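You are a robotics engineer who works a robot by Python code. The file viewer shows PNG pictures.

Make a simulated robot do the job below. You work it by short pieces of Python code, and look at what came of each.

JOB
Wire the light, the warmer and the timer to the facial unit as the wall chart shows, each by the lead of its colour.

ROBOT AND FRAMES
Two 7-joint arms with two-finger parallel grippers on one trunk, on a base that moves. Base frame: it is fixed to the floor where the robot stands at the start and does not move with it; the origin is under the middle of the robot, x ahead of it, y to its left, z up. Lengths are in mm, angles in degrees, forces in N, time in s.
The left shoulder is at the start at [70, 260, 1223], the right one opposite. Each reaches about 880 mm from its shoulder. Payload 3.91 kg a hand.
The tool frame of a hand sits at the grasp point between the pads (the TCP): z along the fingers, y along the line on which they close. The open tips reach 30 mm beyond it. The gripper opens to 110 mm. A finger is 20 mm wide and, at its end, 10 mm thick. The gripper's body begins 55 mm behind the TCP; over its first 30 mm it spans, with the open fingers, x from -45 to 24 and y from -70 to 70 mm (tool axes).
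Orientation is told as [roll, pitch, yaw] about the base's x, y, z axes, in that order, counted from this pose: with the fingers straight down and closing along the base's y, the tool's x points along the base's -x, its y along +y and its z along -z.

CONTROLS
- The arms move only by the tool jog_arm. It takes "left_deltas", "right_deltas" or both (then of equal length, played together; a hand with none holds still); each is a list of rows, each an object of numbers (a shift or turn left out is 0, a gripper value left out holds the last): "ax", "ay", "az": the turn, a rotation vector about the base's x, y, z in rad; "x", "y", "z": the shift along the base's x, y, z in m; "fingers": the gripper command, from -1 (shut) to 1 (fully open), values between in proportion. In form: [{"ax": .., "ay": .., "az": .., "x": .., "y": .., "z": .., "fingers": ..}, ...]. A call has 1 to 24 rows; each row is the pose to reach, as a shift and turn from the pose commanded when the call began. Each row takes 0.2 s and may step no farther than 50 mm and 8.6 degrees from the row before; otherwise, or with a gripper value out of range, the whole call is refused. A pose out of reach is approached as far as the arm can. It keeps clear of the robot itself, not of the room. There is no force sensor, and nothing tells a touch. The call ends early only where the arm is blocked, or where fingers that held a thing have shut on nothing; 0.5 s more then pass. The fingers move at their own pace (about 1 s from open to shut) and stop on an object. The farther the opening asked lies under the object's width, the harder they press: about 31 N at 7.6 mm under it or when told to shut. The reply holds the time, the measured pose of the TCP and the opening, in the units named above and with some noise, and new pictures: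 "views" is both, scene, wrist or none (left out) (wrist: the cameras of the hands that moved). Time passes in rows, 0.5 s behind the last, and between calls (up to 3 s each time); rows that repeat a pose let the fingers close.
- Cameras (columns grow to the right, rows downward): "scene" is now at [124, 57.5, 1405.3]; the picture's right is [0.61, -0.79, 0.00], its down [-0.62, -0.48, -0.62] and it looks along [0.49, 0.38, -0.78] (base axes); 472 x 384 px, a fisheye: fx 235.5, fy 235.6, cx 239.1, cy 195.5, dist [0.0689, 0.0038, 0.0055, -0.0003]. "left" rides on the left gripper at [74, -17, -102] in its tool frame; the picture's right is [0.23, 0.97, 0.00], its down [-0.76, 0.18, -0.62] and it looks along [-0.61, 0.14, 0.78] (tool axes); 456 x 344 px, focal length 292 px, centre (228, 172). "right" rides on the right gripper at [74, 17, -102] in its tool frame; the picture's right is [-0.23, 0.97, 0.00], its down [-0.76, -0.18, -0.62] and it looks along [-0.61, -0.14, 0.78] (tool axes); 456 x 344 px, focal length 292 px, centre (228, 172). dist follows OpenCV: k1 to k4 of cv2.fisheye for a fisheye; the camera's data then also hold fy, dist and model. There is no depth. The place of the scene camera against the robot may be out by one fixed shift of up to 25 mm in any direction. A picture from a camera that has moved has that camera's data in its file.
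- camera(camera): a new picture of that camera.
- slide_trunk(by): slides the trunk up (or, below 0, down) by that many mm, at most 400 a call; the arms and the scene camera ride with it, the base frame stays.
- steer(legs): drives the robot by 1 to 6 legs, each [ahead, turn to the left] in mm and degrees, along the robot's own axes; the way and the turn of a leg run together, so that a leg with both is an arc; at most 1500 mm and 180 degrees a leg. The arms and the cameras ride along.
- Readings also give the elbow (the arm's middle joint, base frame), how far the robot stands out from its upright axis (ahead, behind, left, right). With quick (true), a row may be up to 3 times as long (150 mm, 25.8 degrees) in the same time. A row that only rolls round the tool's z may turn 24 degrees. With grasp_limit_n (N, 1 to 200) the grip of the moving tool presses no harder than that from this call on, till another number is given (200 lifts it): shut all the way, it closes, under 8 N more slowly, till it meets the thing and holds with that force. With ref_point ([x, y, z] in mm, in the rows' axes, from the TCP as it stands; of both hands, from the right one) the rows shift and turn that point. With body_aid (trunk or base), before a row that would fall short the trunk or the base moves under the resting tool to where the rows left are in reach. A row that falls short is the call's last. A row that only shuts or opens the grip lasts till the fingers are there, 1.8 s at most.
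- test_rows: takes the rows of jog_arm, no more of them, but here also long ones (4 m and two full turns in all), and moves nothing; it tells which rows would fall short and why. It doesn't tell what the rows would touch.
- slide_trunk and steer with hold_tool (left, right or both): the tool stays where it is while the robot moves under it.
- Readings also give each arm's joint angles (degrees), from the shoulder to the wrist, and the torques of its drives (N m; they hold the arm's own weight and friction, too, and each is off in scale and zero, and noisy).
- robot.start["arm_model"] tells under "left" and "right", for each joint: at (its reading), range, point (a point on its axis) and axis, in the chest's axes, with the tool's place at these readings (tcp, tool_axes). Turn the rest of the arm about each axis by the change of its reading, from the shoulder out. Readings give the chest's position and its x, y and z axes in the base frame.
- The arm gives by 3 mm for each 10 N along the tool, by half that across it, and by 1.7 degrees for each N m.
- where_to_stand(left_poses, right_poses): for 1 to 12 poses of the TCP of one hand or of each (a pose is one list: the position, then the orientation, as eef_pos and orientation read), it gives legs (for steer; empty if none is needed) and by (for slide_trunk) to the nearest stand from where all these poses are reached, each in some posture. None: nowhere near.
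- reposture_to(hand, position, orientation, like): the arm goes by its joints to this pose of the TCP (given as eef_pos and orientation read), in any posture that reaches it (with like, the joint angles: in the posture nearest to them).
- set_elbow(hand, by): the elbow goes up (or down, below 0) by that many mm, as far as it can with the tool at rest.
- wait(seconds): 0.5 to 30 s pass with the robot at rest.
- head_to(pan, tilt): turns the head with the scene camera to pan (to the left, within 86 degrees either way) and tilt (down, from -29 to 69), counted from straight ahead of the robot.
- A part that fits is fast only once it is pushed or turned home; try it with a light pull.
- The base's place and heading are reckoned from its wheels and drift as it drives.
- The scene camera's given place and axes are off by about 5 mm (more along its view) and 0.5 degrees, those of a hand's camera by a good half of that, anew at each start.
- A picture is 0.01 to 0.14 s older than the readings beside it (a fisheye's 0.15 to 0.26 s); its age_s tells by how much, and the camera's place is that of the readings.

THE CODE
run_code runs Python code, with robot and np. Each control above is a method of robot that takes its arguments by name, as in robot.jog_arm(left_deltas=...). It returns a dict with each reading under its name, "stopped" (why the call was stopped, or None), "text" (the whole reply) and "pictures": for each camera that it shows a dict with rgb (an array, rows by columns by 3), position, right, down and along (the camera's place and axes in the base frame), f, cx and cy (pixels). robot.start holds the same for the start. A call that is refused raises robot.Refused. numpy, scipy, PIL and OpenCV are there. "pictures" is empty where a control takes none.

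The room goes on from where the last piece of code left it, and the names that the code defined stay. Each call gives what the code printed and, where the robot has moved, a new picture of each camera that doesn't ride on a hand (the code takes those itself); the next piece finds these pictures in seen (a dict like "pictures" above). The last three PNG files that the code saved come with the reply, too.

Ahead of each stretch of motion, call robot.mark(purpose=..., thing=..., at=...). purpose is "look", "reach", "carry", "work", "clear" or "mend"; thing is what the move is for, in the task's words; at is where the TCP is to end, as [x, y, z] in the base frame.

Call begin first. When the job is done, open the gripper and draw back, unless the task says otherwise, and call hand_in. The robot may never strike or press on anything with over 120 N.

Request:
begin()

```text
The code runs in /workdir/runs/start0.
t: 0.0
left_eef_pos: [410.6, 421.0, 1173.1]
left_orientation: [0.0, 0.0, 0.0]
left_finger_gap: 110.4
left_joint angles: [-18.1, 135.2, 25.7, 118.0, -67.4, 36.9, 143.3]
left_joint torques: [11.31, 10.92, 5.28, -4.71, 0.06, 0.05, -0.11]
left_elbow: [182.6, 516.4, 1479.3]
right_eef_pos: [457.4, 9.4, 1114.8]
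right_orientation: [0.0, 0.0, 0.0]
right_finger_gap: 110.0
right_joint angles: [119.3, -0.3, -98.8, 97.1, -77.2, 27.9, -171.7]
right_joint torques: [21.88, 3.62, 5.09, -3.23, 0.12, -0.09, 0.01]
right_elbow: [402.5, -228.7, 1403.6]
trunk travel left (down, up): [-733.0, 207.0]
robot x, y, heading: [2.8, -1.1, -0.0]
stands out: [503.0, 284.0, 601.0, 323.0]
chest position: [0.3, -0.8, 1222.8]
chest axes: [[1.0, 0.0, -0.0002], [0.0, 1.0, -0.0002], [0.0002, 0.0002, 1.0]]
head pan, tilt: [37.8, 51.5]
at 0 s; pictures: scene
```

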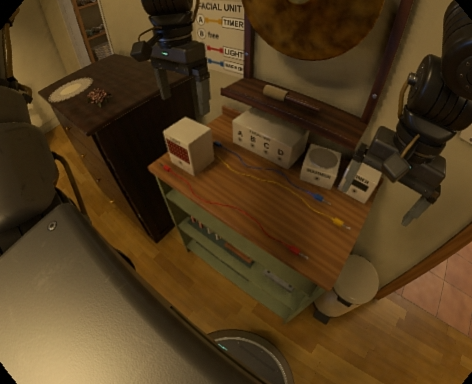

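```python
from PIL import Image
import cv2, json
print({k:(v if k not in ('pictures','arm_model','text') else '...') for k,v in robot.start.items()})
print(robot.start['arm_model'])
def save(p,name,s=3,crop=None):
    im=Image.fromarray(p['rgb'] if isinstance(p,dict) else p)
    if crop: im=im.crop(crop)
    im=im.resize((int(im.width*s),int(im.height*s)),Image.LANCZOS)
    im.save(name)
P={}
for c in ['scene','left','right']:
    r=robot.camera(camera=c)
    P[c]=r['pictures'][c]
    print({k:v for k,v in P[c].items() if k!='rgb'})
    save(P[c],c+'.png',3)
```

```text
{'stopped': None, 'text': '...', 't': 0.0, 'left_eef_pos': [410.6, 421.0, 1173.1], 'left_orientation': [0.0, 0.0, 0.0], 'left_finger_gap': 110.4, 'left_joint angles': [-18.1, 135.2, 25.7, 118.0, -67.4, 36.9, 143.3], 'left_joint torques': [11.31, 10.92, 5.28, -4.71, 0.06, 0.05, -0.11], 'left_elbow': [182.6, 516.4, 1479.3], 'right_eef_pos': [457.4, 9.4, 1114.8], 'right_orientation': [0.0, 0.0, 0.0], 'right_finger_gap': 110.0, 'right_joint angles': [119.3, -0.3, -98.8, 97.1, -77.2, 27.9, -171.7], 'right_joint torques': [21.88, 3.62, 5.09, -3.23, 0.12, -0.09, 0.01], 'right_elbow': [402.5, -228.7, 1403.6], 'trunk travel left (down, up)': [-733.0, 207.0], 'robot x, y, heading': [2.8, -1.1, -0.0], 'stands out': [503.0, 284.0, 601.0, 323.0], 'chest position': [0.3, -0.8, 1222.8], 'chest axes': [[1.0, 0.0, -0.0002], [0.0, 1.0, -0.0002], [0.0002, 0.0002, 1.0]], 'head pan, tilt': [37.8, 51.5], 'pictures': '...', 'arm_model': '...'}
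{'left': {'at': [-18.13, 135.2, 25.69, 117.97, -67.38, 36.88, 143.3], 'range': [[-66.0, 170.0], [-23.0, 147.0], [-147.0, 147.0], [2.0, 144.0], [-84.0, 84.0], [-115.0, 115.0], [-172.0, 172.0]], 'point': [[69.8, 187.5, 0.1], [69.8, 259.9, 0.1], [94.9, 339.9, 76.7], [182.8, 517.0, 255.7], [373.7, 392.1, 202.9], [411.0, 419.9, 140.9], [411.0, 419.9, 85.9]], 'axis': [[0.0, -1.0, -0.0002], [0.9504, 0.0001, -0.3111], [-0.2207, -0.7045, -0.6745], [0.2144, 0.6396, -0.7382], [-0.6411, -0.478, -0.6004], [-0.5977, 0.8017, 0.0], [-0.0002, -0.0001, 1.0]], 'slides': [False, False, False, False, False, False, False], 'tcp': [411.1, 419.9, -49.1], 'tool_axes': [[-1.0, -0.0002, -0.0002], [-0.0002, 1.0, 0.0001], [0.0002, 0.0001, -1.0]]}, 'right': {'at': [119.28, -0.26, -98.81, 97.12, -77.21, 27.93, -171.74], 'range': [[-66.0, 170.0], [-23.0, 147.0], [-147.0, 147.0], [2.0, 144.0], [-84.0, 84.0], [-115.0, 115.0], [-172.0, 172.0]], 'point': [[69.8, -188.0, 0.0], [69.8, -260.4, 0.0], [168.8, -259.9, 55.6], [402.0, -228.1, 181.0], [420.4, 3.3, 150.2], [456.4, 8.5, 81.7], [456.4, 8.6, 26.7]], 'axis': [[0.0, -1.0, -0.0002], [0.4893, 0.0002, -0.8721], [0.8721, 0.0044, 0.4893], [-0.4841, 0.153, 0.8615], [0.8742, 0.127, 0.4687], [-0.1439, 0.9896, 0.0003], [0.0002, 0.0003, -1.0]], 'slides': [False, False, False, False, False, False, False], 'tcp': [456.4, 8.6, -108.3], 'tool_axes': [[-1.0, -0.0003, -0.0002], [-0.0003, 1.0, 0.0003], [0.0002, 0.0003, -1.0]]}}
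{'position': array([ 124. ,   57.5, 1405.3]), 'right': array([ 6.127e-01, -7.903e-01,  1.000e-04]), 'down': array([-0.6186, -0.4797, -0.6223]), 'along': array([ 0.4918,  0.3812, -0.7828]), 'f': 235.5, 'cx': 239.1, 'cy': 195.5, 'fy': 235.6, 'dist': array([ 0.0689,  0.0038,  0.0055, -0.0003]), 'model': 'fisheye', 'age_s': 0.17}
{'position': array([ 337.3,  403.6, 1275.6]), 'right': array([-2.288e-01,  9.735e-01,  4.000e-04]), 'down': array([0.7614, 0.1786, 0.6232]), 'along': array([ 0.6065,  0.1429, -0.7822]), 'f': 292.2, 'cx': 228.0, 'cy': 172.0, 'age_s': 0.039}
{'position': array([ 384.8,   26.1, 1218.1]), 'right': array([ 2.276e-01,  9.738e-01, -6.000e-04]), 'down': array([ 0.7616, -0.1776,  0.6231]), 'along': array([ 0.6067, -0.1422, -0.7821]), 'f': 292.2, 'cx': 228.0, 'cy': 172.0, 'age_s': 0.049}
at 0 s; pictures: scene.png, left.png, right.png
```

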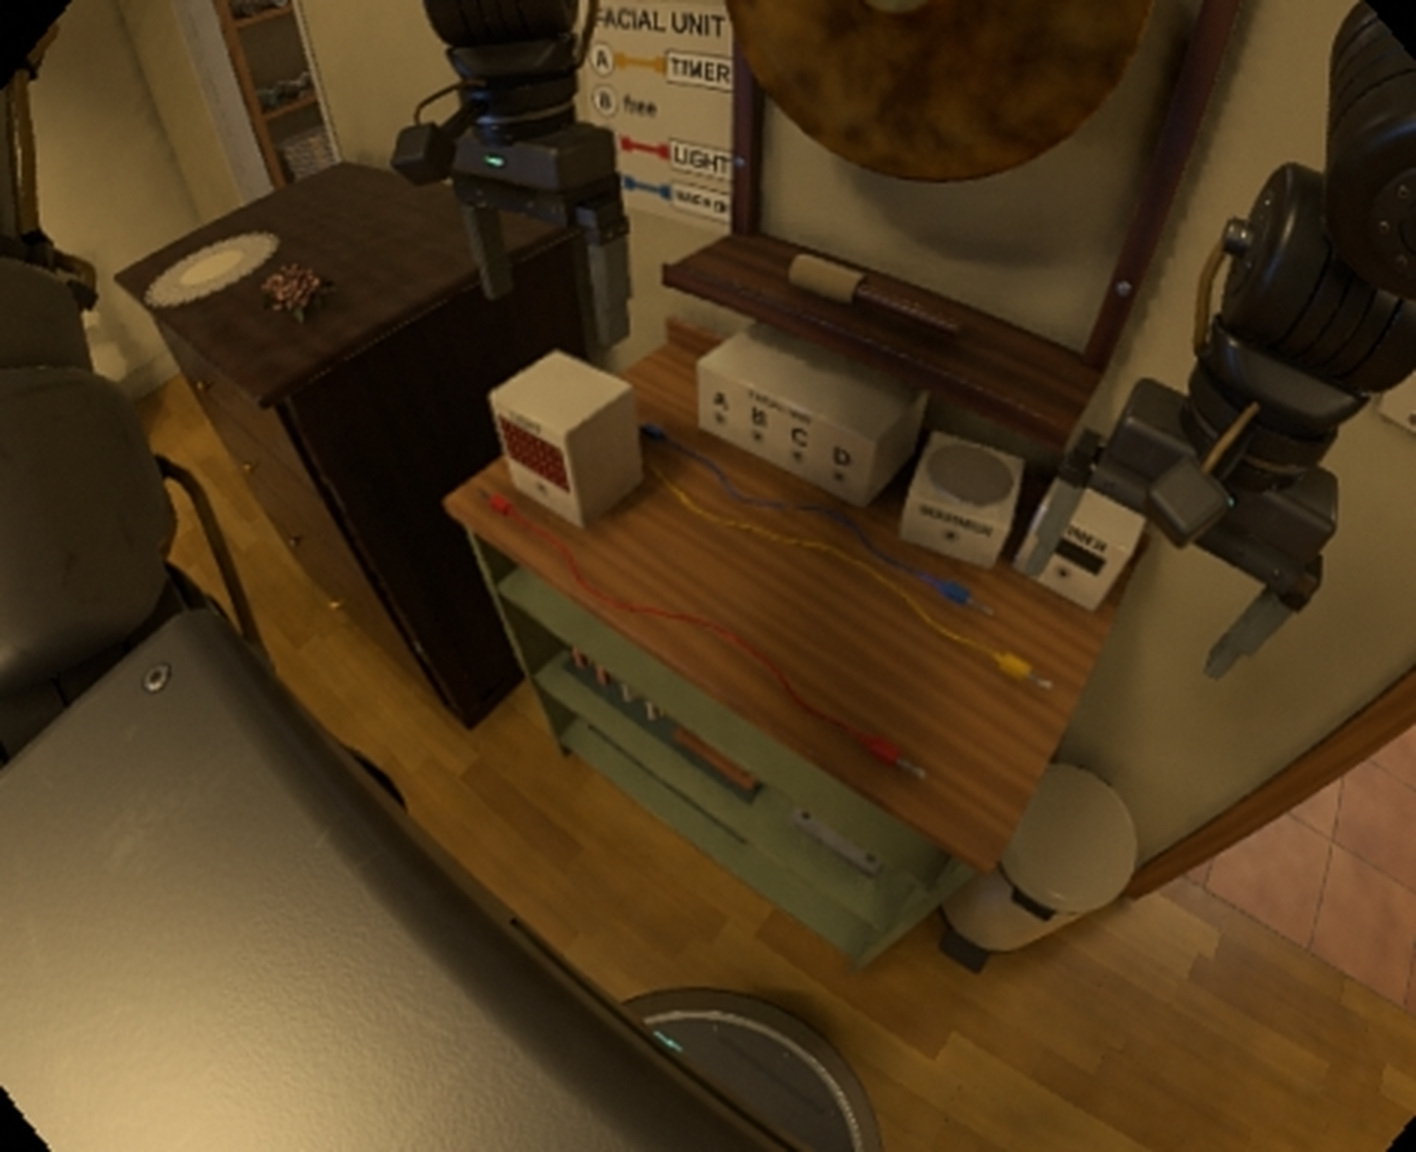

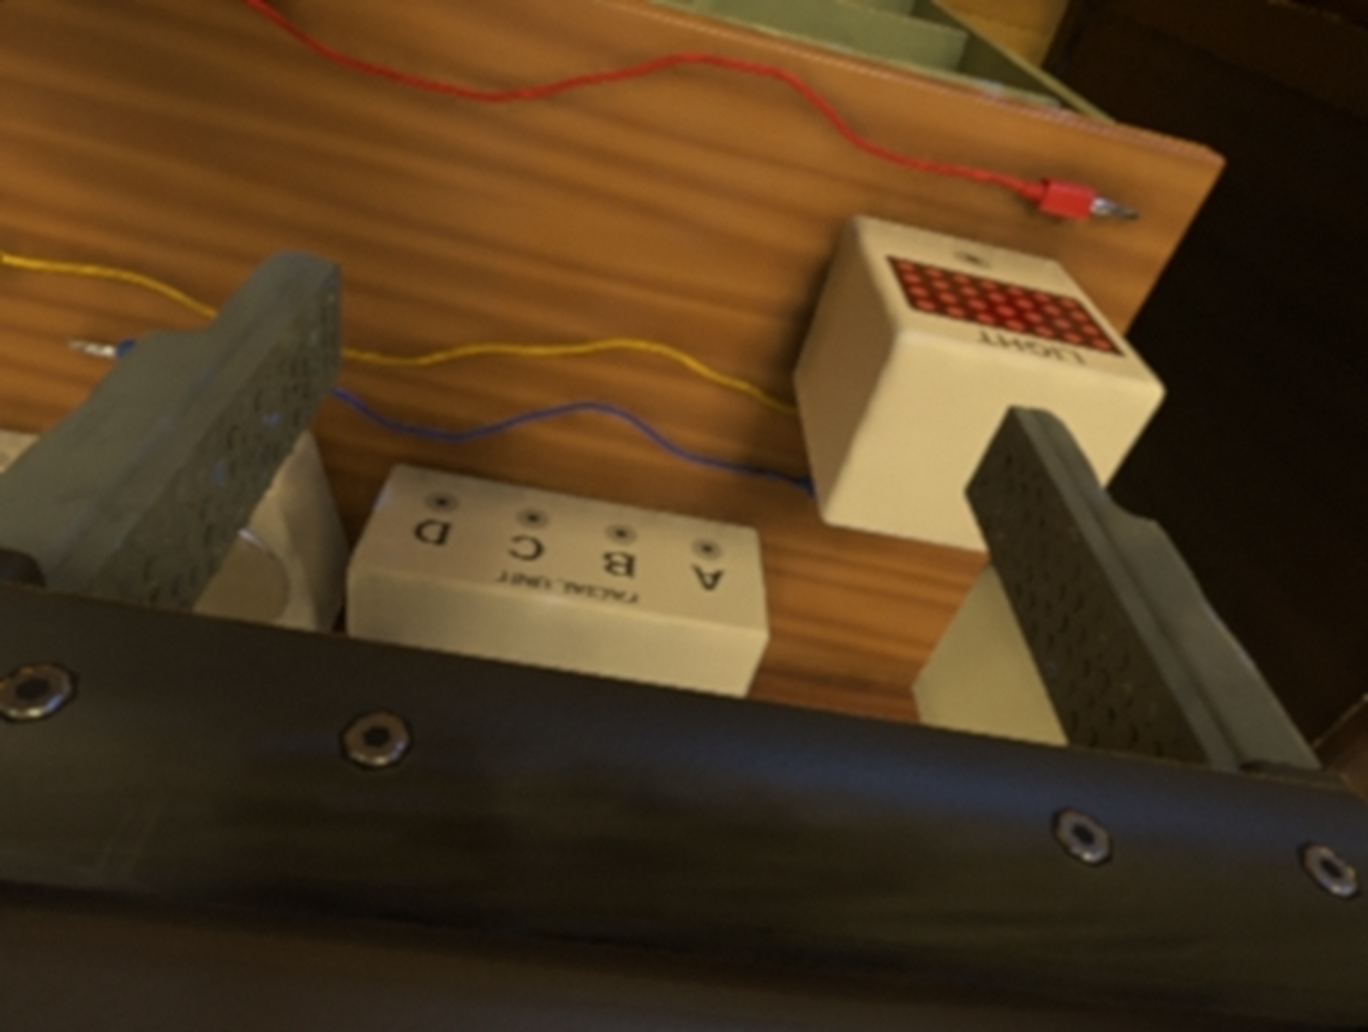

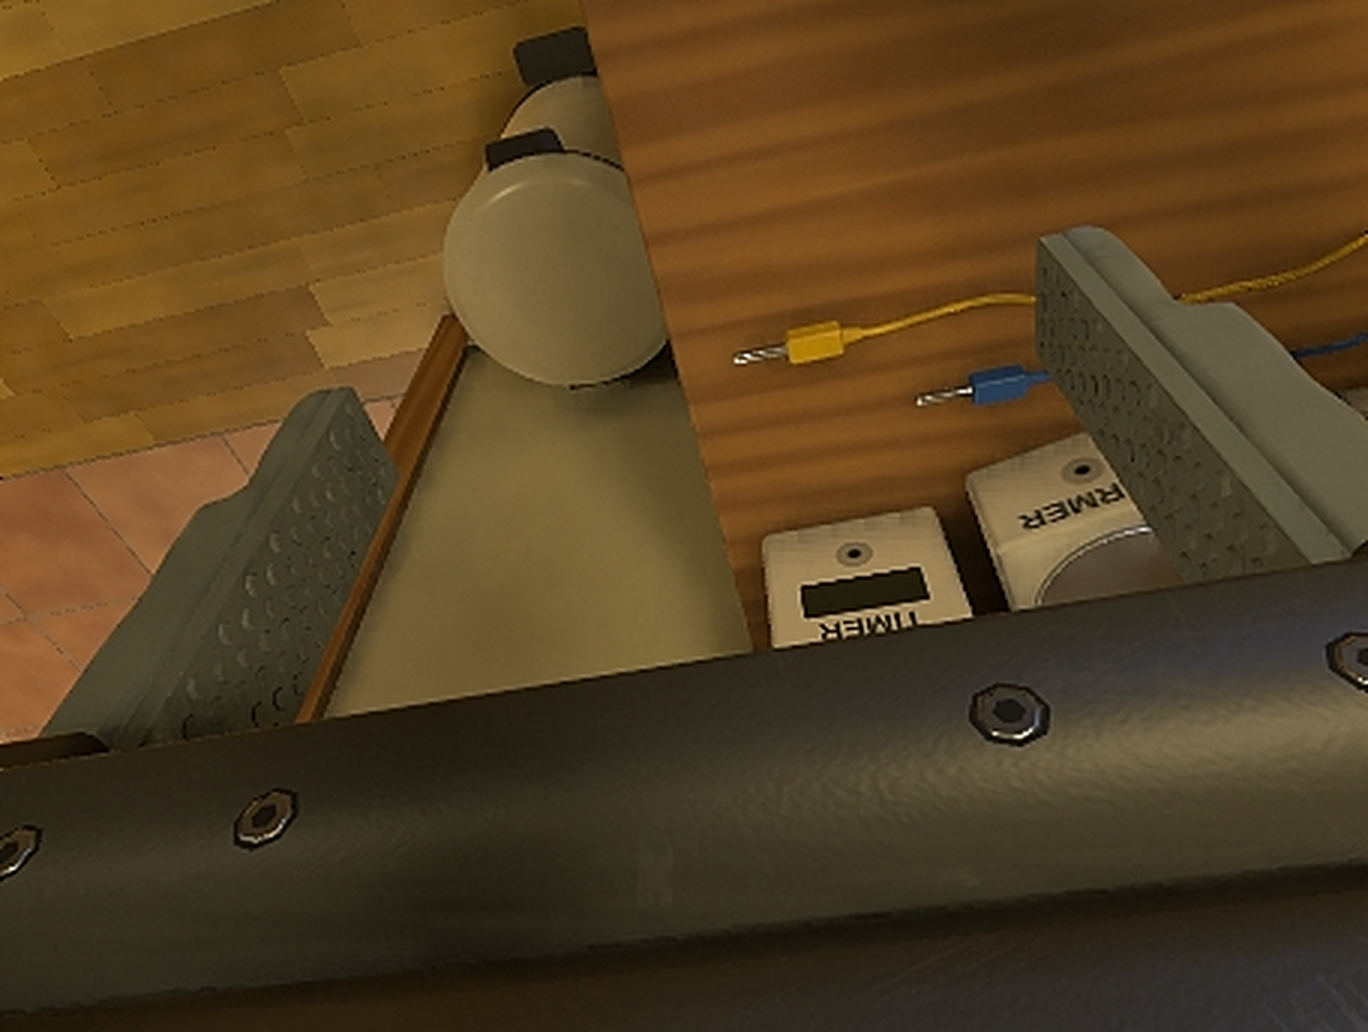

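```python
def grab(c,n=6):
    ps=[robot.camera(camera=c)['pictures'][c] for _ in range(n)]
    p=dict(ps[-1])
    p['rgb']=np.clip(np.mean([q['rgb'].astype(float) for q in ps],0)+0.5,0,255).astype(np.uint8)
    for k in ['position','right','down','along']:
        p[k]=np.mean([np.array(q[k],float) for q in ps],0)
    p['sd']=np.std([np.array(q['position'],float) for q in ps],0)
    return p
def ray(p,uv):
    u,v=uv
    if p.get('model')=='fisheye':
        K=np.array([[p['f'],0,p['cx']],[0,p['fy'],p['cy']],[0,0,1]])
        x,y=cv2.fisheye.undistortPoints(np.array([[[u,v]]],float),K,np.array(p['dist'],float))[0,0]
    else:
        x,y=(u-p['cx'])/p['f'],(v-p['cy'])/p['f']
    d=x*np.array(p['right'])+y*np.array(p['down'])+np.array(p['along'])
    return np.array(p['position'],float),d/np.linalg.norm(d)
def proj(p,X):
    X=np.atleast_2d(np.array(X,float))-p['position']
    c=np.stack([X@p['right'],X@p['down'],X@p['along']],1)
    if p.get('model')=='fisheye':
        r=np.hypot(c[:,0],c[:,1]); th=np.arctan2(r,c[:,2]); k=p['dist']
        td=th*(1+k[0]*th**2+k[1]*th**4+k[2]*th**6+k[3]*th**8)
        return np.stack([p['cx']+p['f']*td*c[:,0]/r,p['cy']+p['fy']*td*c[:,1]/r],1)
    return np.stack([p['cx']+p['f']*c[:,0]/c[:,2],p['cy']+p['f']*c[:,1]/c[:,2]],1)
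def tri(obs):
    A=np.zeros((3,3));b=np.zeros(3);R=[]
    for p,uv in obs:
        o,d=ray(p,uv);M=np.eye(3)-np.outer(d,d);A+=M;b+=M@o;R.append((o,M))
    X=np.linalg.solve(A,b)
    return X.round(1),[round(float(np.linalg.norm(M@(X-o))),1) for o,M in R]
def onz(p,uv,z):
    o,d=ray(p,uv);return (o+d*(z-o[2])/d[2]).round(1)
def up(uv,s=3,o=(0,0)): return ((uv[0]+0.5)/s-0.5+o[0],(uv[1]+0.5)/s-0.5+o[1])
S0=grab('scene');L0=grab('left');R0=grab('right')
print(S0['sd'],L0['sd'],R0['sd'])
r=robot.camera(camera='scene');print(r['text'])
save(S0,'a.png',6,(140,80,400,300))
save(S0,'b.png',10,(180,0,270,90))
for n,a,b in [('A',(720,415),(707,548)),('B',(758,436),(620,533)),('C',(798,456),(532,517)),('D',(838,476),(441,501)),('light',(541,490),(971,259)),('corner',(445,502),(1224,158)),('redplugL',(499,505),(1066,199))]:
    print(n,tri([(S0,up(a)),(L0,up(b))]))
for n,a,b in [('timer',(1063,571),(854,553)),('warmer',(951,535),(1081,469)),('yel',(1013,665),(815,342)),('blue',(954,593),(998,386))]:
    print(n,tri([(S0,up(a)),(R0,up(b))]))
print('bluetip',tri([(L0,up((70,346))),(R0,up((917,402)))]))
```

```text
[0. 0. 0.] [0.00000000e+00 5.68434189e-14 2.27373675e-13] [0.00000000e+00 3.55271368e-15 2.27373675e-13]
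taken
A (array([697.2, 501.7, 844.3]), [3.0, 3.0])
B (array([704.6, 445.6, 834.1]), [1.8, 1.8])
C (array([709.1, 387.7, 828.6]), [1.9, 1.9])
D (array([708.8, 329.1, 828.9]), [1.7, 1.7])
light (array([474.9, 592.4, 832.9]), [3.9, 3.9])
corner (array([406.4, 716.9, 793. ]), [3.3, 3.3])
redplugL (array([440.7, 639.2, 807. ]), [4.7, 4.7])
timer (array([694.2,  44.1, 875.3]), [0.8, 0.8])
warmer (array([698.5, 171.3, 837.5]), [2.3, 2.3])
yel (array([605.4,  43. , 808.5]), [0.1, 0.1])
blue (array([661.1, 138.3, 797.8]), [0.9, 0.9])
bluetip (array([667.8,  95.1, 789.7]), [1.6, 1.6])
at 0 s; pictures: a.png, b.png
```

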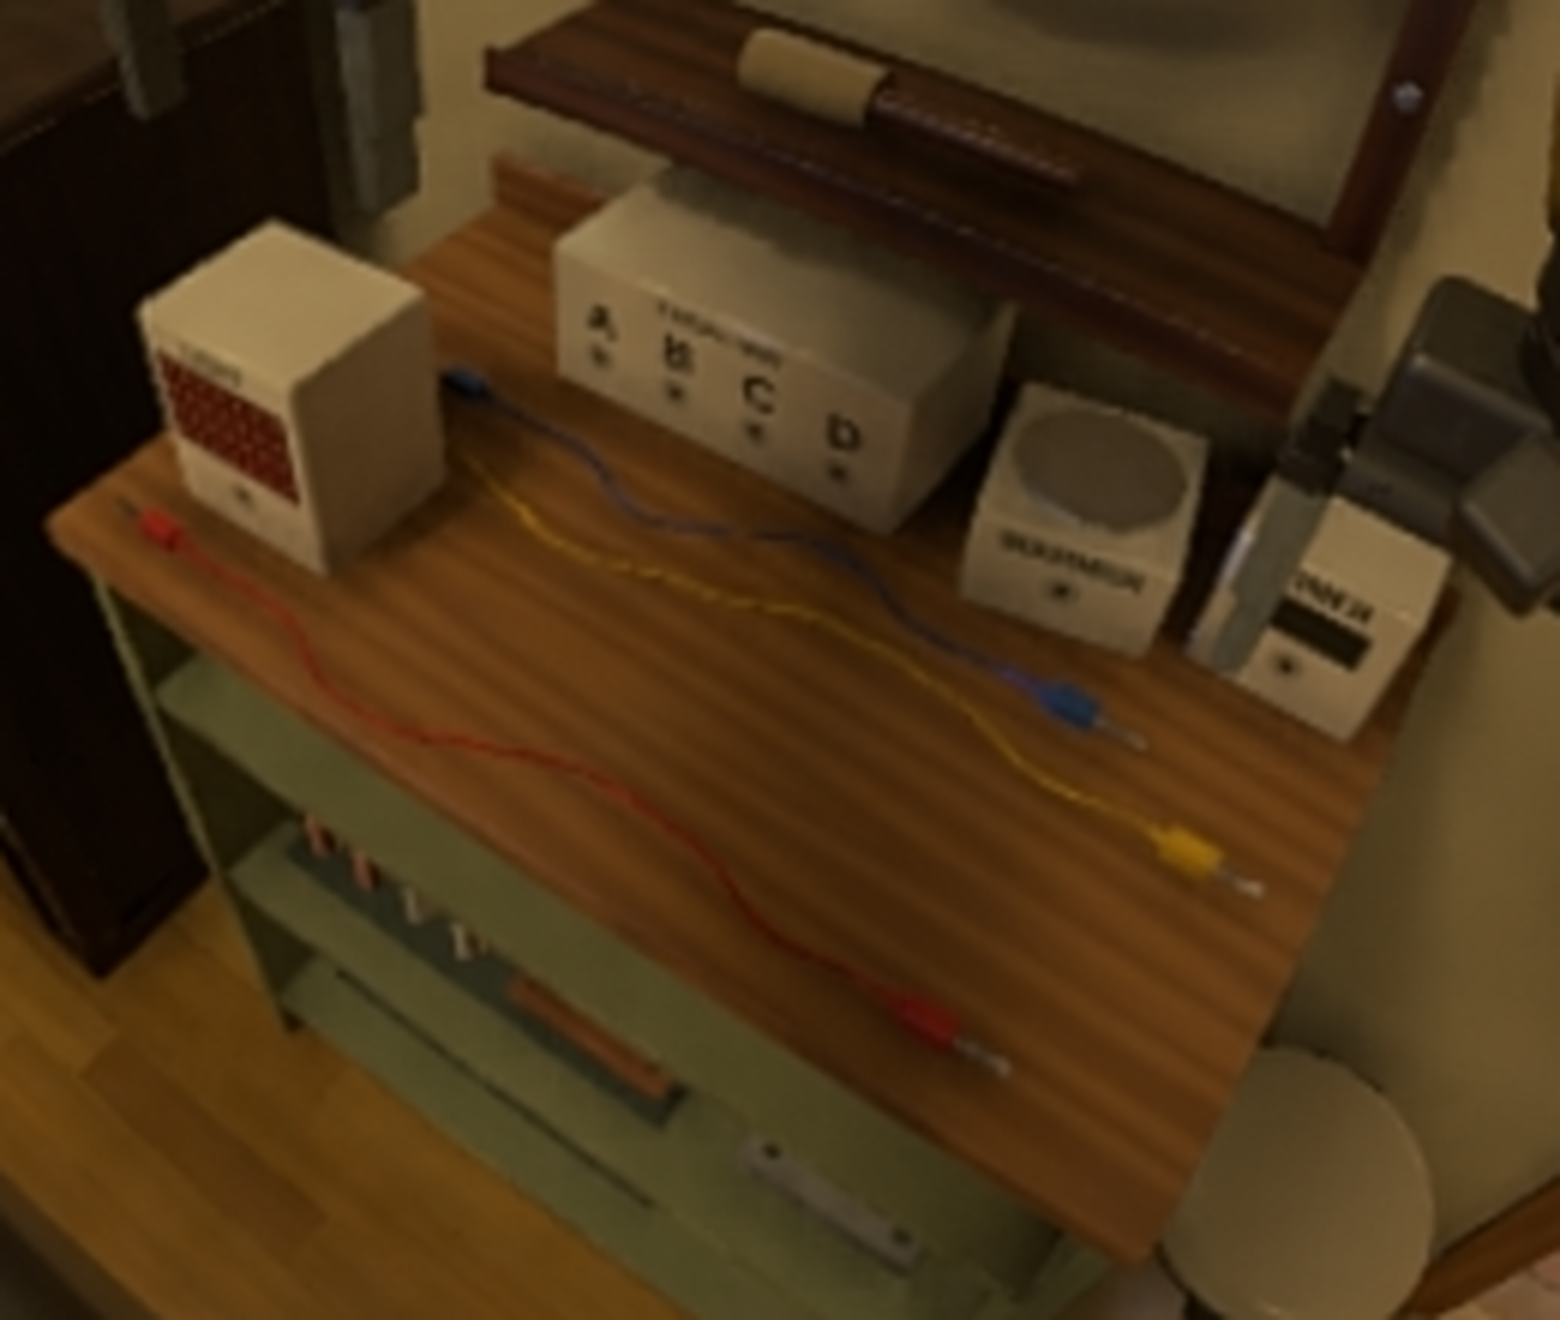

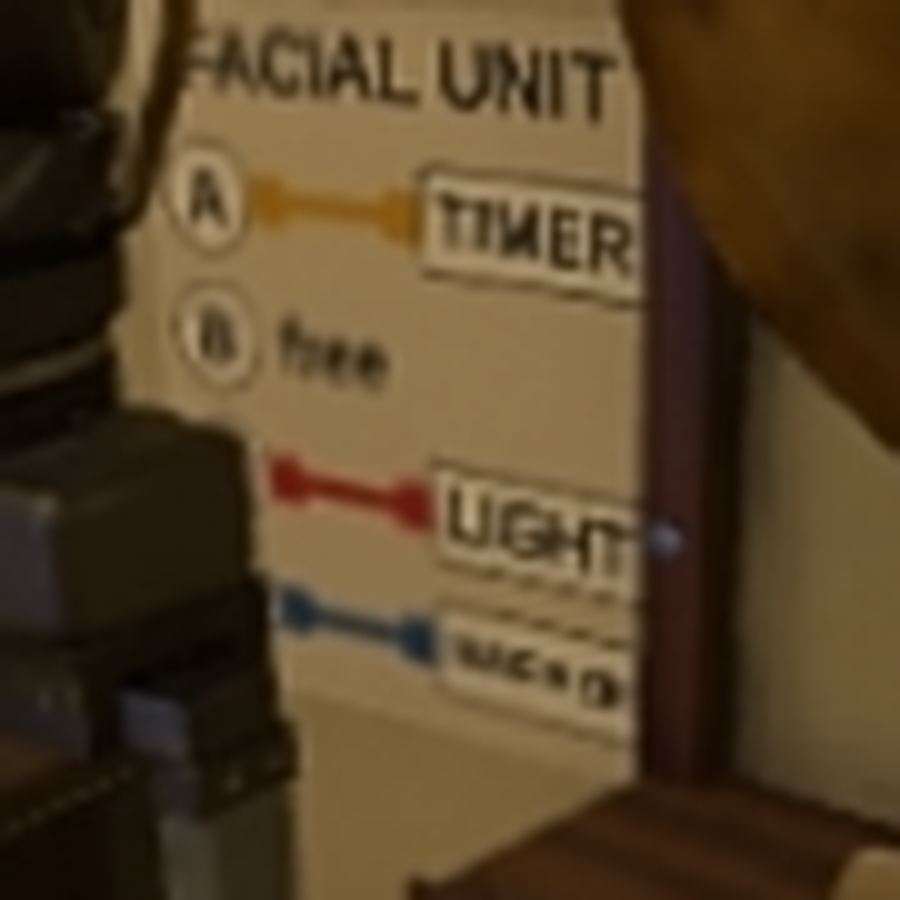

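```python
def ortho(p,z,x0=350,x1=950,y0=-100,y1=800,s=1.6,grid=True):
    xs=np.arange(x1,x0,-1/s);ys=np.arange(y1,y0,-1/s)
    X,Y=np.meshgrid(xs,ys,indexing='ij')
    uv=proj(p,np.stack([X.ravel(),Y.ravel(),np.full(X.size,z)],1)).reshape(*X.shape,2).astype(np.float32)
    im=cv2.remap(p['rgb'],uv[...,0],uv[...,1],cv2.INTER_CUBIC)
    im=np.clip(im.astype(float)*1.4,0,255).astype(np.uint8)
    if grid:
        g=50 if s<4 else 10
        ov=im.copy()
        for x in range(int(np.ceil(x0/g)*g),int(x1),g):
            cv2.line(ov,(0,int((x1-x)*s)),(im.shape[1],int((x1-x)*s)),(255,255,255),1)
        for y in range(int(np.ceil(y0/g)*g),int(y1),g):
            cv2.line(ov,(int((y1-y)*s),0),(int((y1-y)*s),im.shape[0]),(255,255,255),1)
        im=cv2.addWeighted(ov,0.25,im,0.75,0)
        for x in range(int(np.ceil(x0/g)*g),int(x1),g): cv2.putText(im,str(x),(2,int((x1-x)*s)),0,0.45,(255,255,255),1)
        for y in range(int(np.ceil(y0/g)*g),int(y1),g): cv2.putText(im,str(y),(int((y1-y)*s),12),0,0.45,(255,255,255),1)
    return im
save(ortho(S0,790),'a.png',1);save(ortho(L0,790),'b.png',1);save(ortho(R0,790),'c.png',1)
```

```text
at 0 s; pictures: a.png, b.png, c.png
```

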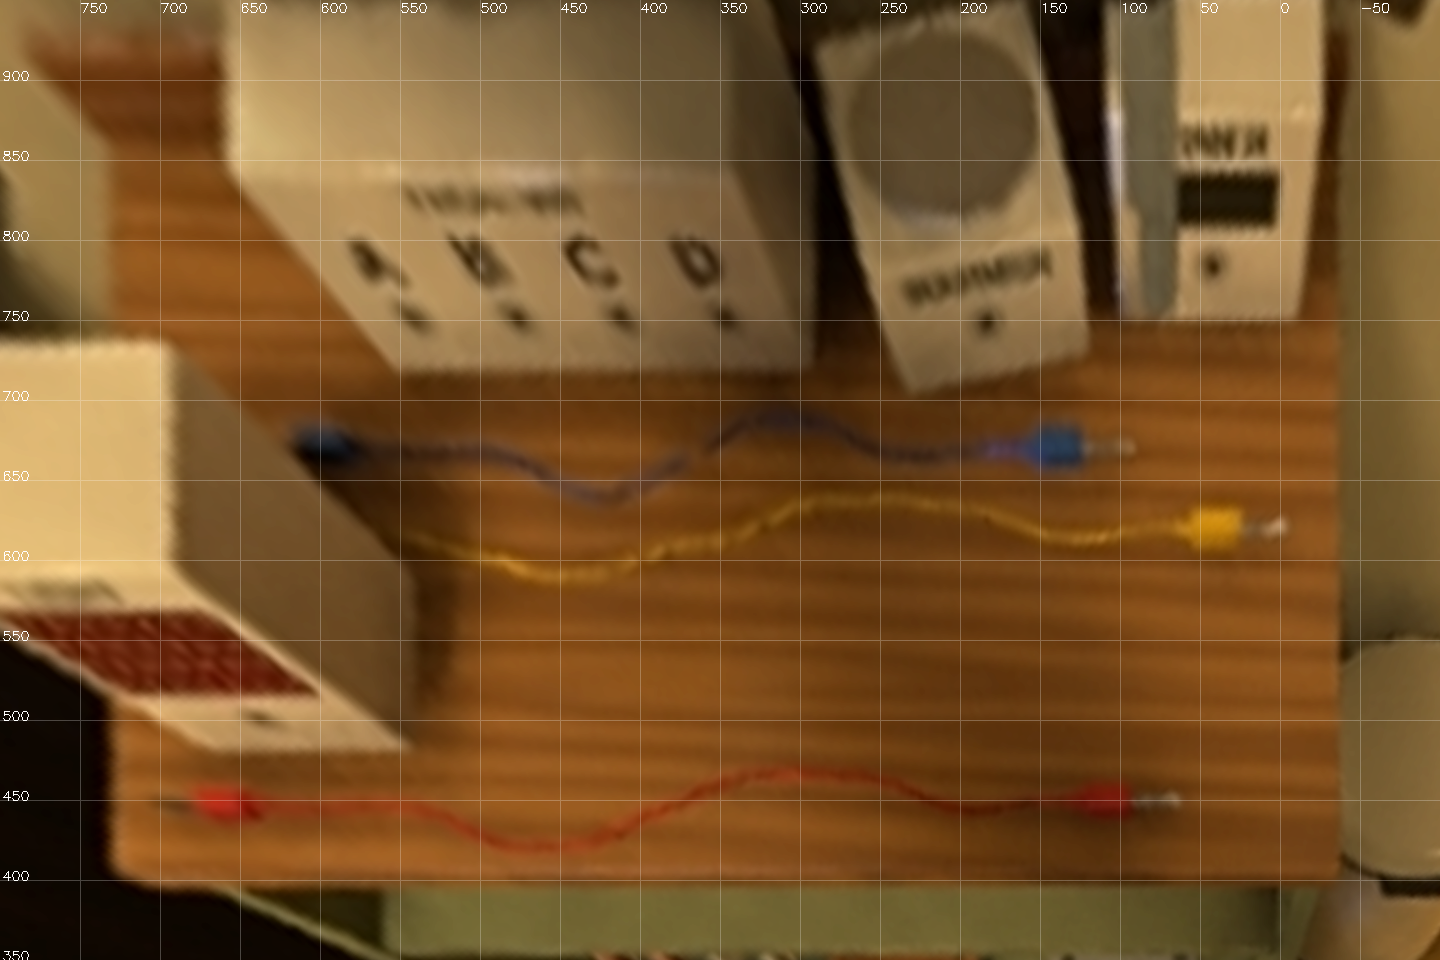

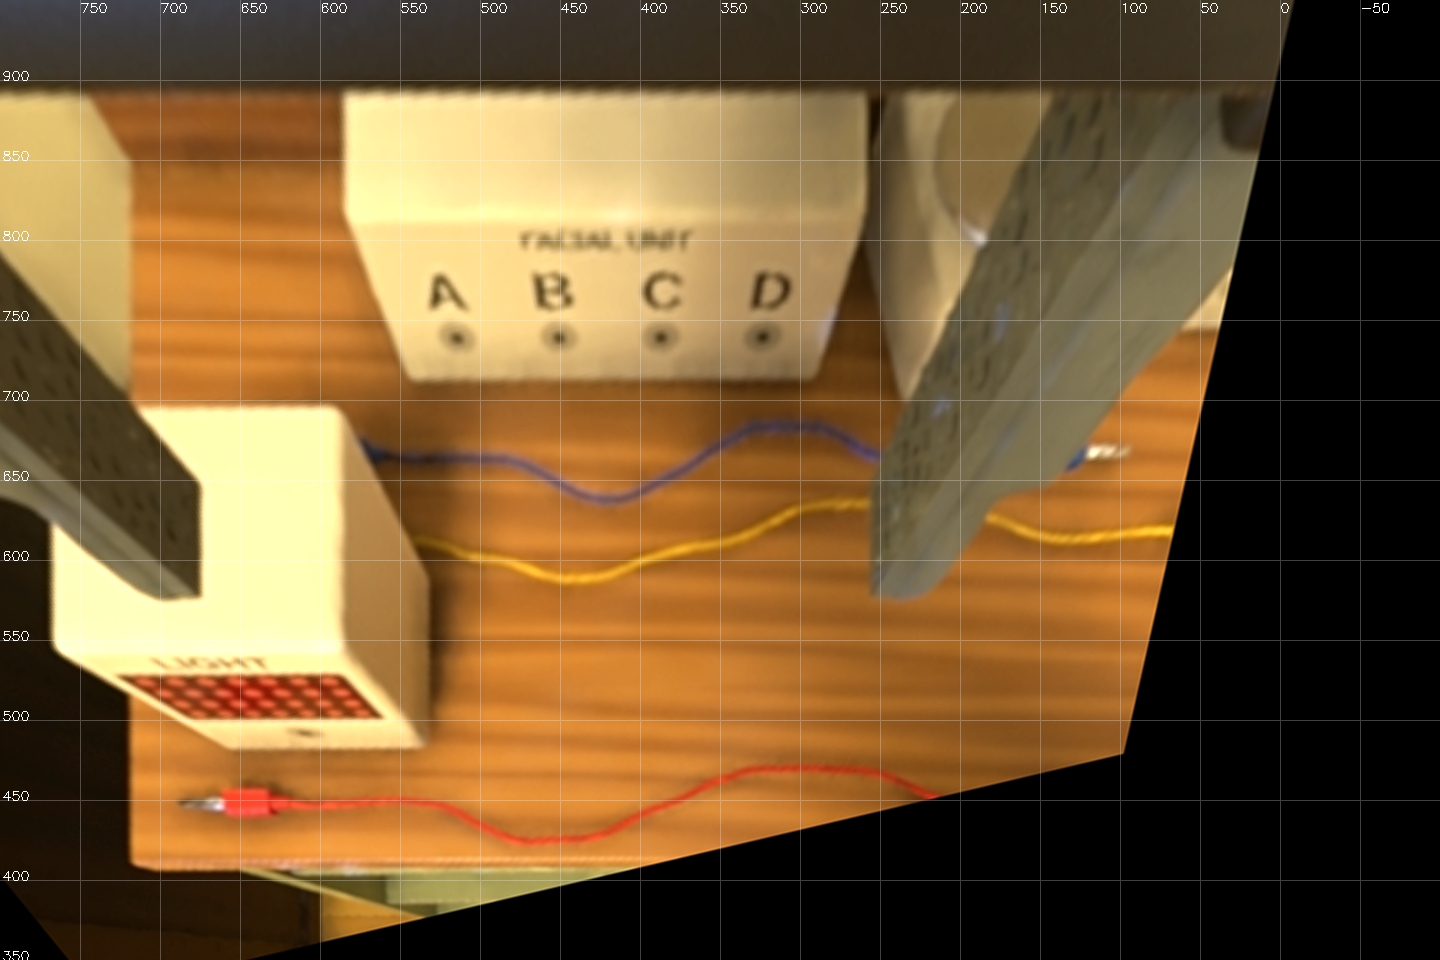

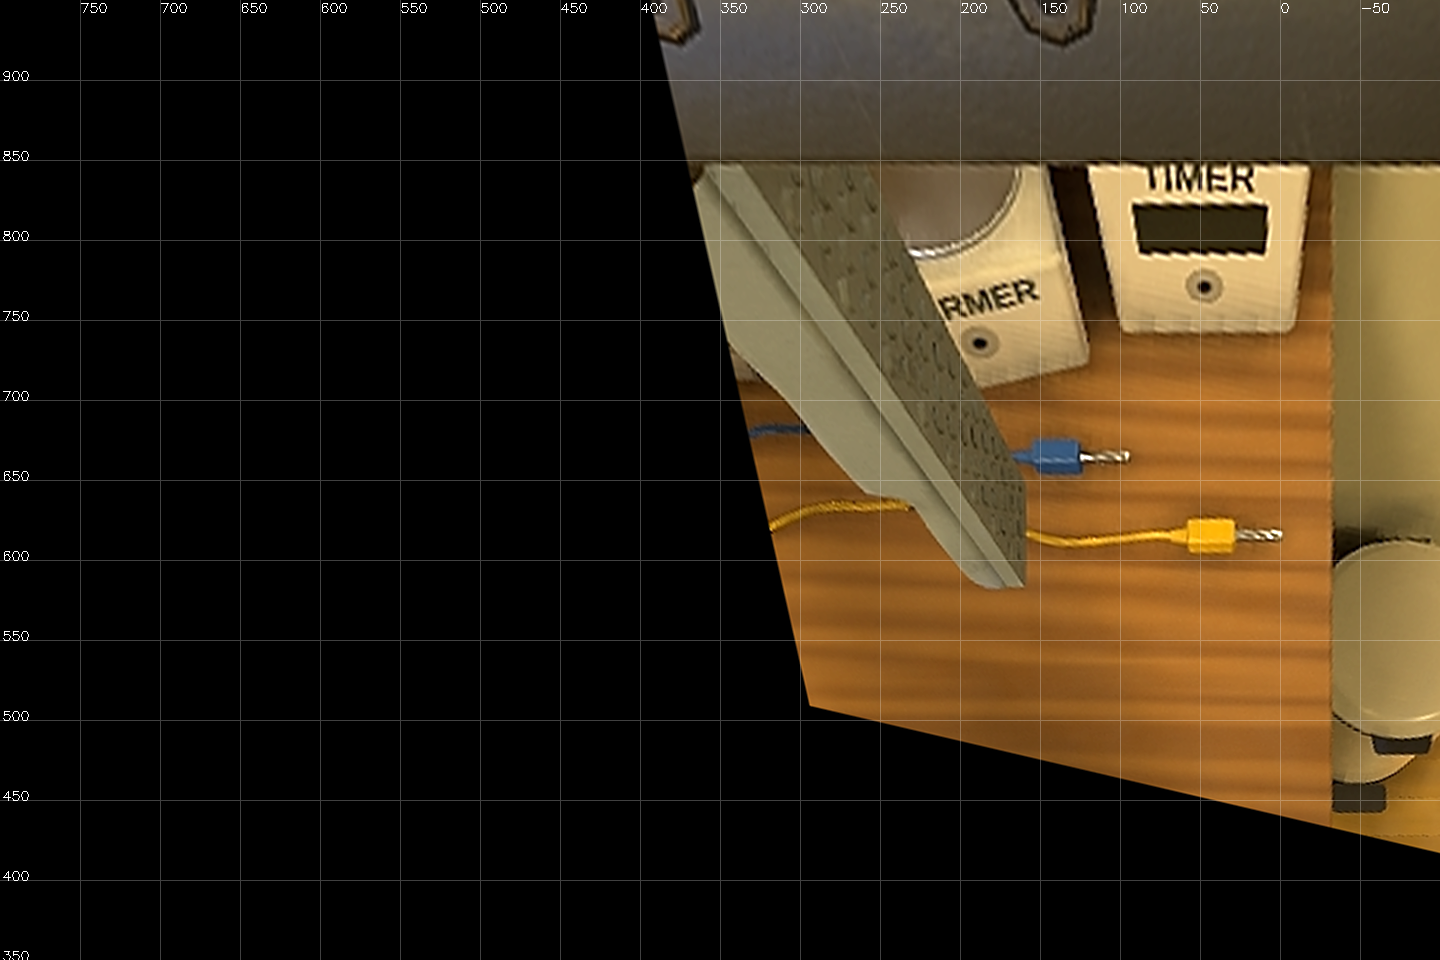

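```python
from scipy.spatial.transform import Rotation as Rot, Slerp
def onx(p,uv,x):
    o,d=ray(p,uv);return (o+d*(x-o[0])/d[0]).round(1)
for uv in [(733,235),(1102,372)]: print('shelf back',onx(S0,up(uv),865))
z=onx(S0,up((733,235)),865)[2]
for uv in [(665,268),(665,285),(1068,445)]: print('shelf front',onz(S0,up(uv),z),onz(S0,up(uv),z-15))
print('cab back',onx(S0,up((345,163)),865)); zc=onx(S0,up((345,163)),865)[2]
print('cab',onz(S0,up((265,403)),zc),onz(S0,up((570,232)),zc),onz(S0,up((470,728)),0))
print('light top',onx(L0,up((900,330)),483),onx(L0,up((1165,388)),483))
zl=onx(L0,up((900,330)),483)[2];print('light back',onz(L0,up((825,525)),zl))
print('unit top',onx(L0,up((350,570)),714),onx(L0,up((768,632)),714))
print('bed edge',[onz(S0,up(u),700) for u in [(200,610),(800,1150)]])
R00=np.diag([-1.,1,-1])
def Rm(o): return Rot.from_euler('xyz',o,degrees=True).as_matrix()@R00
def ori(R): return Rot.from_matrix(R@R00).as_euler('xyz',degrees=True)
LP=[[448,632,822,0,-30,90],[410,594,850,0,-30,0],[455,594,850,0,-30,0],[450,124,822,0,-30,-90],[685,388,850,0,-30,0],[685,507,850,0,-30,0],[610,480,822,0,-30,90]]
RP=[[666,154,822,0,-30,-90],[685,170,850,0,-30,12],[616,58,822,0,-30,-90],[714,46,850,0,-30,0]]
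print(robot.where_to_stand(left_poses=LP)['text'])
for q in RP:
    print(q,robot.where_to_stand(right_poses=[q])['text'],'|',robot.where_to_stand(left_poses=[q])['text'])
```

```text
shelf back [ 865.   607.  1005.9]
shelf back [ 865.   102.9 1010.9]
shelf front [ 732.7  612.6 1005.9] [755.5 633.5 990.9]
shelf front [ 697.8  582.2 1005.9] [719.4 601.9 990.9]
shelf front [ 713.5   96.1 1005.9] [735.6  97.6 990.9]
cab back [ 865.  1718.5  956.8]
cab [294.1 888.7 956.8] [822.5 890.9 956.8] [336.9 938.5   0. ]
light top [483.  532.6 931.9] [483.  660.  930.8]
light back [592.7 536.4 931.9]
unit top [714.  292.5 896.5] [714.  545.8 890.3]
bed edge [array([ 75.1, 967.7, 700. ]), array([115.2, -39.6, 700. ])]
legs: [[75.0, 0.0]]
by: 0.0
[666, 154, 822, 0, -30, -90] legs: [[0.0, 63.4], [167.7, 0.0], [0.0, -33.4]]
by: 0.0 | legs: [[75.0, 0.0]]
by: -100.0
[685, 170, 850, 0, -30, 12] legs: [[0.0, 45.0], [106.1, 0.0], [0.0, -30.0]]
by: 0.0 | legs: []
by: -100.0
[616, 58, 822, 0, -30, -90] legs: [[0.0, 63.4], [167.7, 0.0], [0.0, -63.4]]
by: -100.0 | legs: [[75.0, 0.0]]
by: 0.0
[714, 46, 850, 0, -30, 0] legs: [[0.0, 45.0], [106.1, 0.0], [0.0, -45.0]]
by: -100.0 | legs: [[0.0, -45.0], [106.1, 0.0], [0.0, 45.0]]
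by: 0.0
at 0 s; pictures: scene
```

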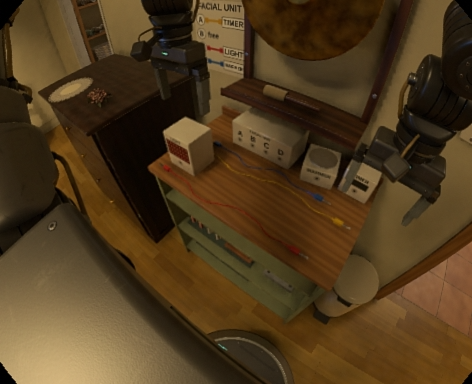

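```python
from scipy.optimize import least_squares
AM=robot.start['arm_model']
def rv(a,t):
    K=np.array([[0,-a[2],a[1]],[a[2],0,-a[0]],[-a[1],a[0],0]]);return np.eye(3)+np.sin(t)*K+(1-np.cos(t))*K@K
AMn={h:dict(at=np.array(m['at']),pt=np.array(m['point']),ax=np.array(m['axis'])/np.linalg.norm(m['axis'],axis=1)[:,None],rg=np.array(m['range']),tcp=np.array(m['tcp']),T=np.array(m['tool_axes']).T) for h,m in AM.items()}
def fk(h,q):
    m=AMn[h];R=np.eye(3);t=np.zeros(3);pts=[];axs=[]
    for i in range(7):
        pts.append(R@m['pt'][i]+t);axs.append(R@m['ax'][i])
        Ri=rv(m['ax'][i],np.radians(q[i]-m['at'][i]));ti=m['pt'][i]-Ri@m['pt'][i]
        t=R@ti+t;R=R@Ri
    return R@m['tcp']+t,R@m['T'],np.array(pts),np.array(axs)
def ik(h,pose,chest,q0,w=0.02):
    m=AMn[h];p=np.array(pose[:3],float)-chest;Rt=Rm(pose[3:]);mid=m['rg'].mean(1);half=(m['rg'][:,1]-m['rg'][:,0])/2
    def f(q):
        t,R,_,_=fk(h,q);return np.r_[t-p,200*Rot.from_matrix(R@Rt.T).as_rotvec(),w*50*((q-mid)/half)**3]
    def J(q):
        t,R,pts,axs=fk(h,q);return np.vstack([np.cross(axs,t-pts).T*np.pi/180,200*axs.T*np.pi/180,np.diag(w*150*((q-mid)/half)**2/half)])
    s=least_squares(f,np.clip(q0,m['rg'][:,0]+2.1,m['rg'][:,1]-2.1),J,bounds=(m['rg'][:,0]+2,m['rg'][:,1]-2),max_nfev=120)
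    return s.x,np.linalg.norm(s.fun[:6])
rng=np.random.default_rng(0)
def iks(h,pose,chest,n=10):
    out=[]
    for k in range(n):
        q,e=ik(h,pose,chest,rng.uniform(*AMn[h]['rg'].T))
        if e<1 and not any(np.abs(q-o).max()<35 for o in out): out.append(q)
    return out
np.set_printoptions(suppress=True,linewidth=160,precision=2)
for chest in [np.array([80,0,1223.]),np.array([80,0,1123.])]:
    print('chest',chest)
    for pose in LP+RP:
        print(pose)
        for q in iks('left',pose,chest): print('    ',q.round(0),'elbow',(fk('left',q)[2][3]+chest).round(0))
```

```text
chest [  80.    0. 1223.]
[448, 632, 822, 0, -30, 90]
     [ 71.  -3. 103. 103.  48. -24. -88.] elbow [ 506.  272. 1093.]
     [  82.   72. -116.  100.  -73.  -34. -148.] elbow [ 290.  611. 1190.]
[410, 594, 850, 0, -30, 0]
     [ 11. 102. -67. 115.  -4. -13.  95.] elbow [ 152.  636. 1276.]
     [114.  50. 136. 113.  53. -19. 112.] elbow [ 369.  562. 1295.]
     [-43.  58.  42. 112. -62. -21.  79.] elbow [  42.  591. 1072.]
[455, 594, 850, 0, -30, 0]
     [106.  39. 135. 108.  59. -21. 124.] elbow [ 425.  516. 1278.]
     [ 15.  97. -60. 110. -16. -13.  97.] elbow [ 160.  639. 1246.]
     [-36.  65.  31. 108. -57. -20.  82.] elbow [  87.  610. 1089.]
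[450, 124, 822, 0, -30, -90]
     [ 63.  42. -93. 123. -52. -19.  67.] elbow [ 419.  489. 1084.]
[685, 388, 850, 0, -30, 0]
     [ 64.  54. -77.  94. -54. -32. 116.] elbow [ 376.  547. 1119.]
[685, 507, 850, 0, -30, 0]
     [ 54.  61. -62.  82. -52. -22.  95.] elbow [ 328.  576. 1112.]
     [ 35.   4.  35.  85.  30. -91. -66.] elbow [384. 302. 927.]
     [100.  14. 144.  84.  40. -14. 170.] elbow [ 512.  366. 1265.]
[610, 480, 822, 0, -30, 90]
     [ 64. -21.  80.  84.  62.  -7. -53.] elbow [ 481.  153. 1070.]
     [  23.   29.  -16.   90.    8. -110.   87.] elbow [309. 436. 927.]
[666, 154, 822, 0, -30, -90]
     [ 75.  29. -96.  74. -52.  12.  45.] elbow [ 482.  418. 1129.]
     [ 92. -14. 142.  70.  68.   2. 121.] elbow [ 523.  189. 1211.]
     [  33.  -17.   21.   80.   11. -113. -109.] elbow [374. 159. 934.]
[685, 170, 850, 0, -30, 12]
     [ 78.  21. -99.  91. -72. -41. 169.] elbow [ 506.  368. 1146.]
     [ 28.   9. -34.  97.  20. -95.  25.] elbow [349. 302. 902.]
     [ 101.    6. -143.   96.  -43.  -23. -170.] elbow [ 526.  282. 1270.]
[616, 58, 822, 0, -30, -90]
     [  25.  -19.   -3.   88.   37. -113. -114.] elbow [327. 136. 911.]
     [ 72.  23. -94.  86. -51.   0.  58.] elbow [ 492.  382. 1112.]
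[714, 46, 850, 0, -30, 0]
     [ 36.  -2. -30.  82. -33. -88.  63.] elbow [394. 231. 934.]
chest [  80.    0. 1123.]
[448, 632, 822, 0, -30, 90]
     [ -48.  125.    2.  112.  -55.  -18. -136.] elbow [ 335.  567. 1247.]
     [ 117.   73. -141.  110.  -82.  -25. -142.] elbow [ 278.  615. 1162.]
     [  88.   -1.  104.  113.   49.  -16. -105.] elbow [ 528.  284. 1106.]
[410, 594, 850, 0, -30, 0]
     [ 42. 111. -74. 123. -28.  -8. 101.] elbow [  83.  624. 1209.]
     [-52.  65.  63. 121. -74. -13.  95.] elbow [  50.  614. 1027.]
[455, 594, 850, 0, -30, 0]
     [125.  35. 123. 117.  56. -11. 123.] elbow [ 399.  499. 1280.]
     [ 37. 105. -63. 118. -34.  -8. 104.] elbow [ 117.  632. 1189.]
     [-44.  71.  52. 116. -71. -14.  96.] elbow [  94.  626. 1039.]
[450, 124, 822, 0, -30, -90]
     [ 83.  42. -99. 134. -53. -12.  85.] elbow [ 449.  490. 1083.]
[685, 388, 850, 0, -30, 0]
     [  96.  -19.  107.  100.   69.  -27. -170.] elbow [ 517.  166. 1152.]
     [-64. 136.  35. 104. -33. -14. 143.] elbow [ 414.  512. 1226.]
     [ 89.  56. -96. 101. -61. -23. 131.] elbow [ 389.  555. 1114.]
[685, 507, 850, 0, -30, 0]
     [ 83.  65. -88.  89. -58. -14. 110.] elbow [ 334.  591. 1102.]
     [  87.   -2.   93.   84.   82.  -32. -170.] elbow [ 529.  275. 1105.]
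     [-59. 128.  23.  93. -24.  -2. 129.] elbow [ 370.  552. 1223.]
     [112.   9. 135.  91.  47.  -9. 170.] elbow [ 502.  341. 1239.]
     [  37.    9.   30.   94.   16. -105.  -47.] elbow [397. 336. 845.]
[610, 480, 822, 0, -30, 90]
     [ 107.   35. -139.   92.  -75.   -5. -126.] elbow [ 464.  462. 1194.]
     [ 99. -19. 122.  98.  30.  10. -82.] elbow [ 514.  161. 1166.]
[666, 154, 822, 0, -30, -90]
     [  88.   32. -100.   85.  -54.   17.   56.] elbow [ 485.  437. 1105.]
     [106. -14. 145.  82.  69.   9. 118.] elbow [ 513.  183. 1201.]
[685, 170, 850, 0, -30, 12]
     [  36.    9.  -33.  105.   17. -110.   26.] elbow [392. 301. 834.]
[616, 58, 822, 0, -30, -90]
     [ 86.  25. -98.  95. -52.   6.  70.] elbow [ 504.  395. 1095.]
[714, 46, 850, 0, -30, 0]
     [  93.    6. -103.   84.  -71.  -25.  167.] elbow [ 529.  268. 1138.]
     [  42.   -3.  -40.   91.   25. -103.   16.] elbow [420. 219. 859.]
at 0 s; pictures: none, as the robot has not moved
```

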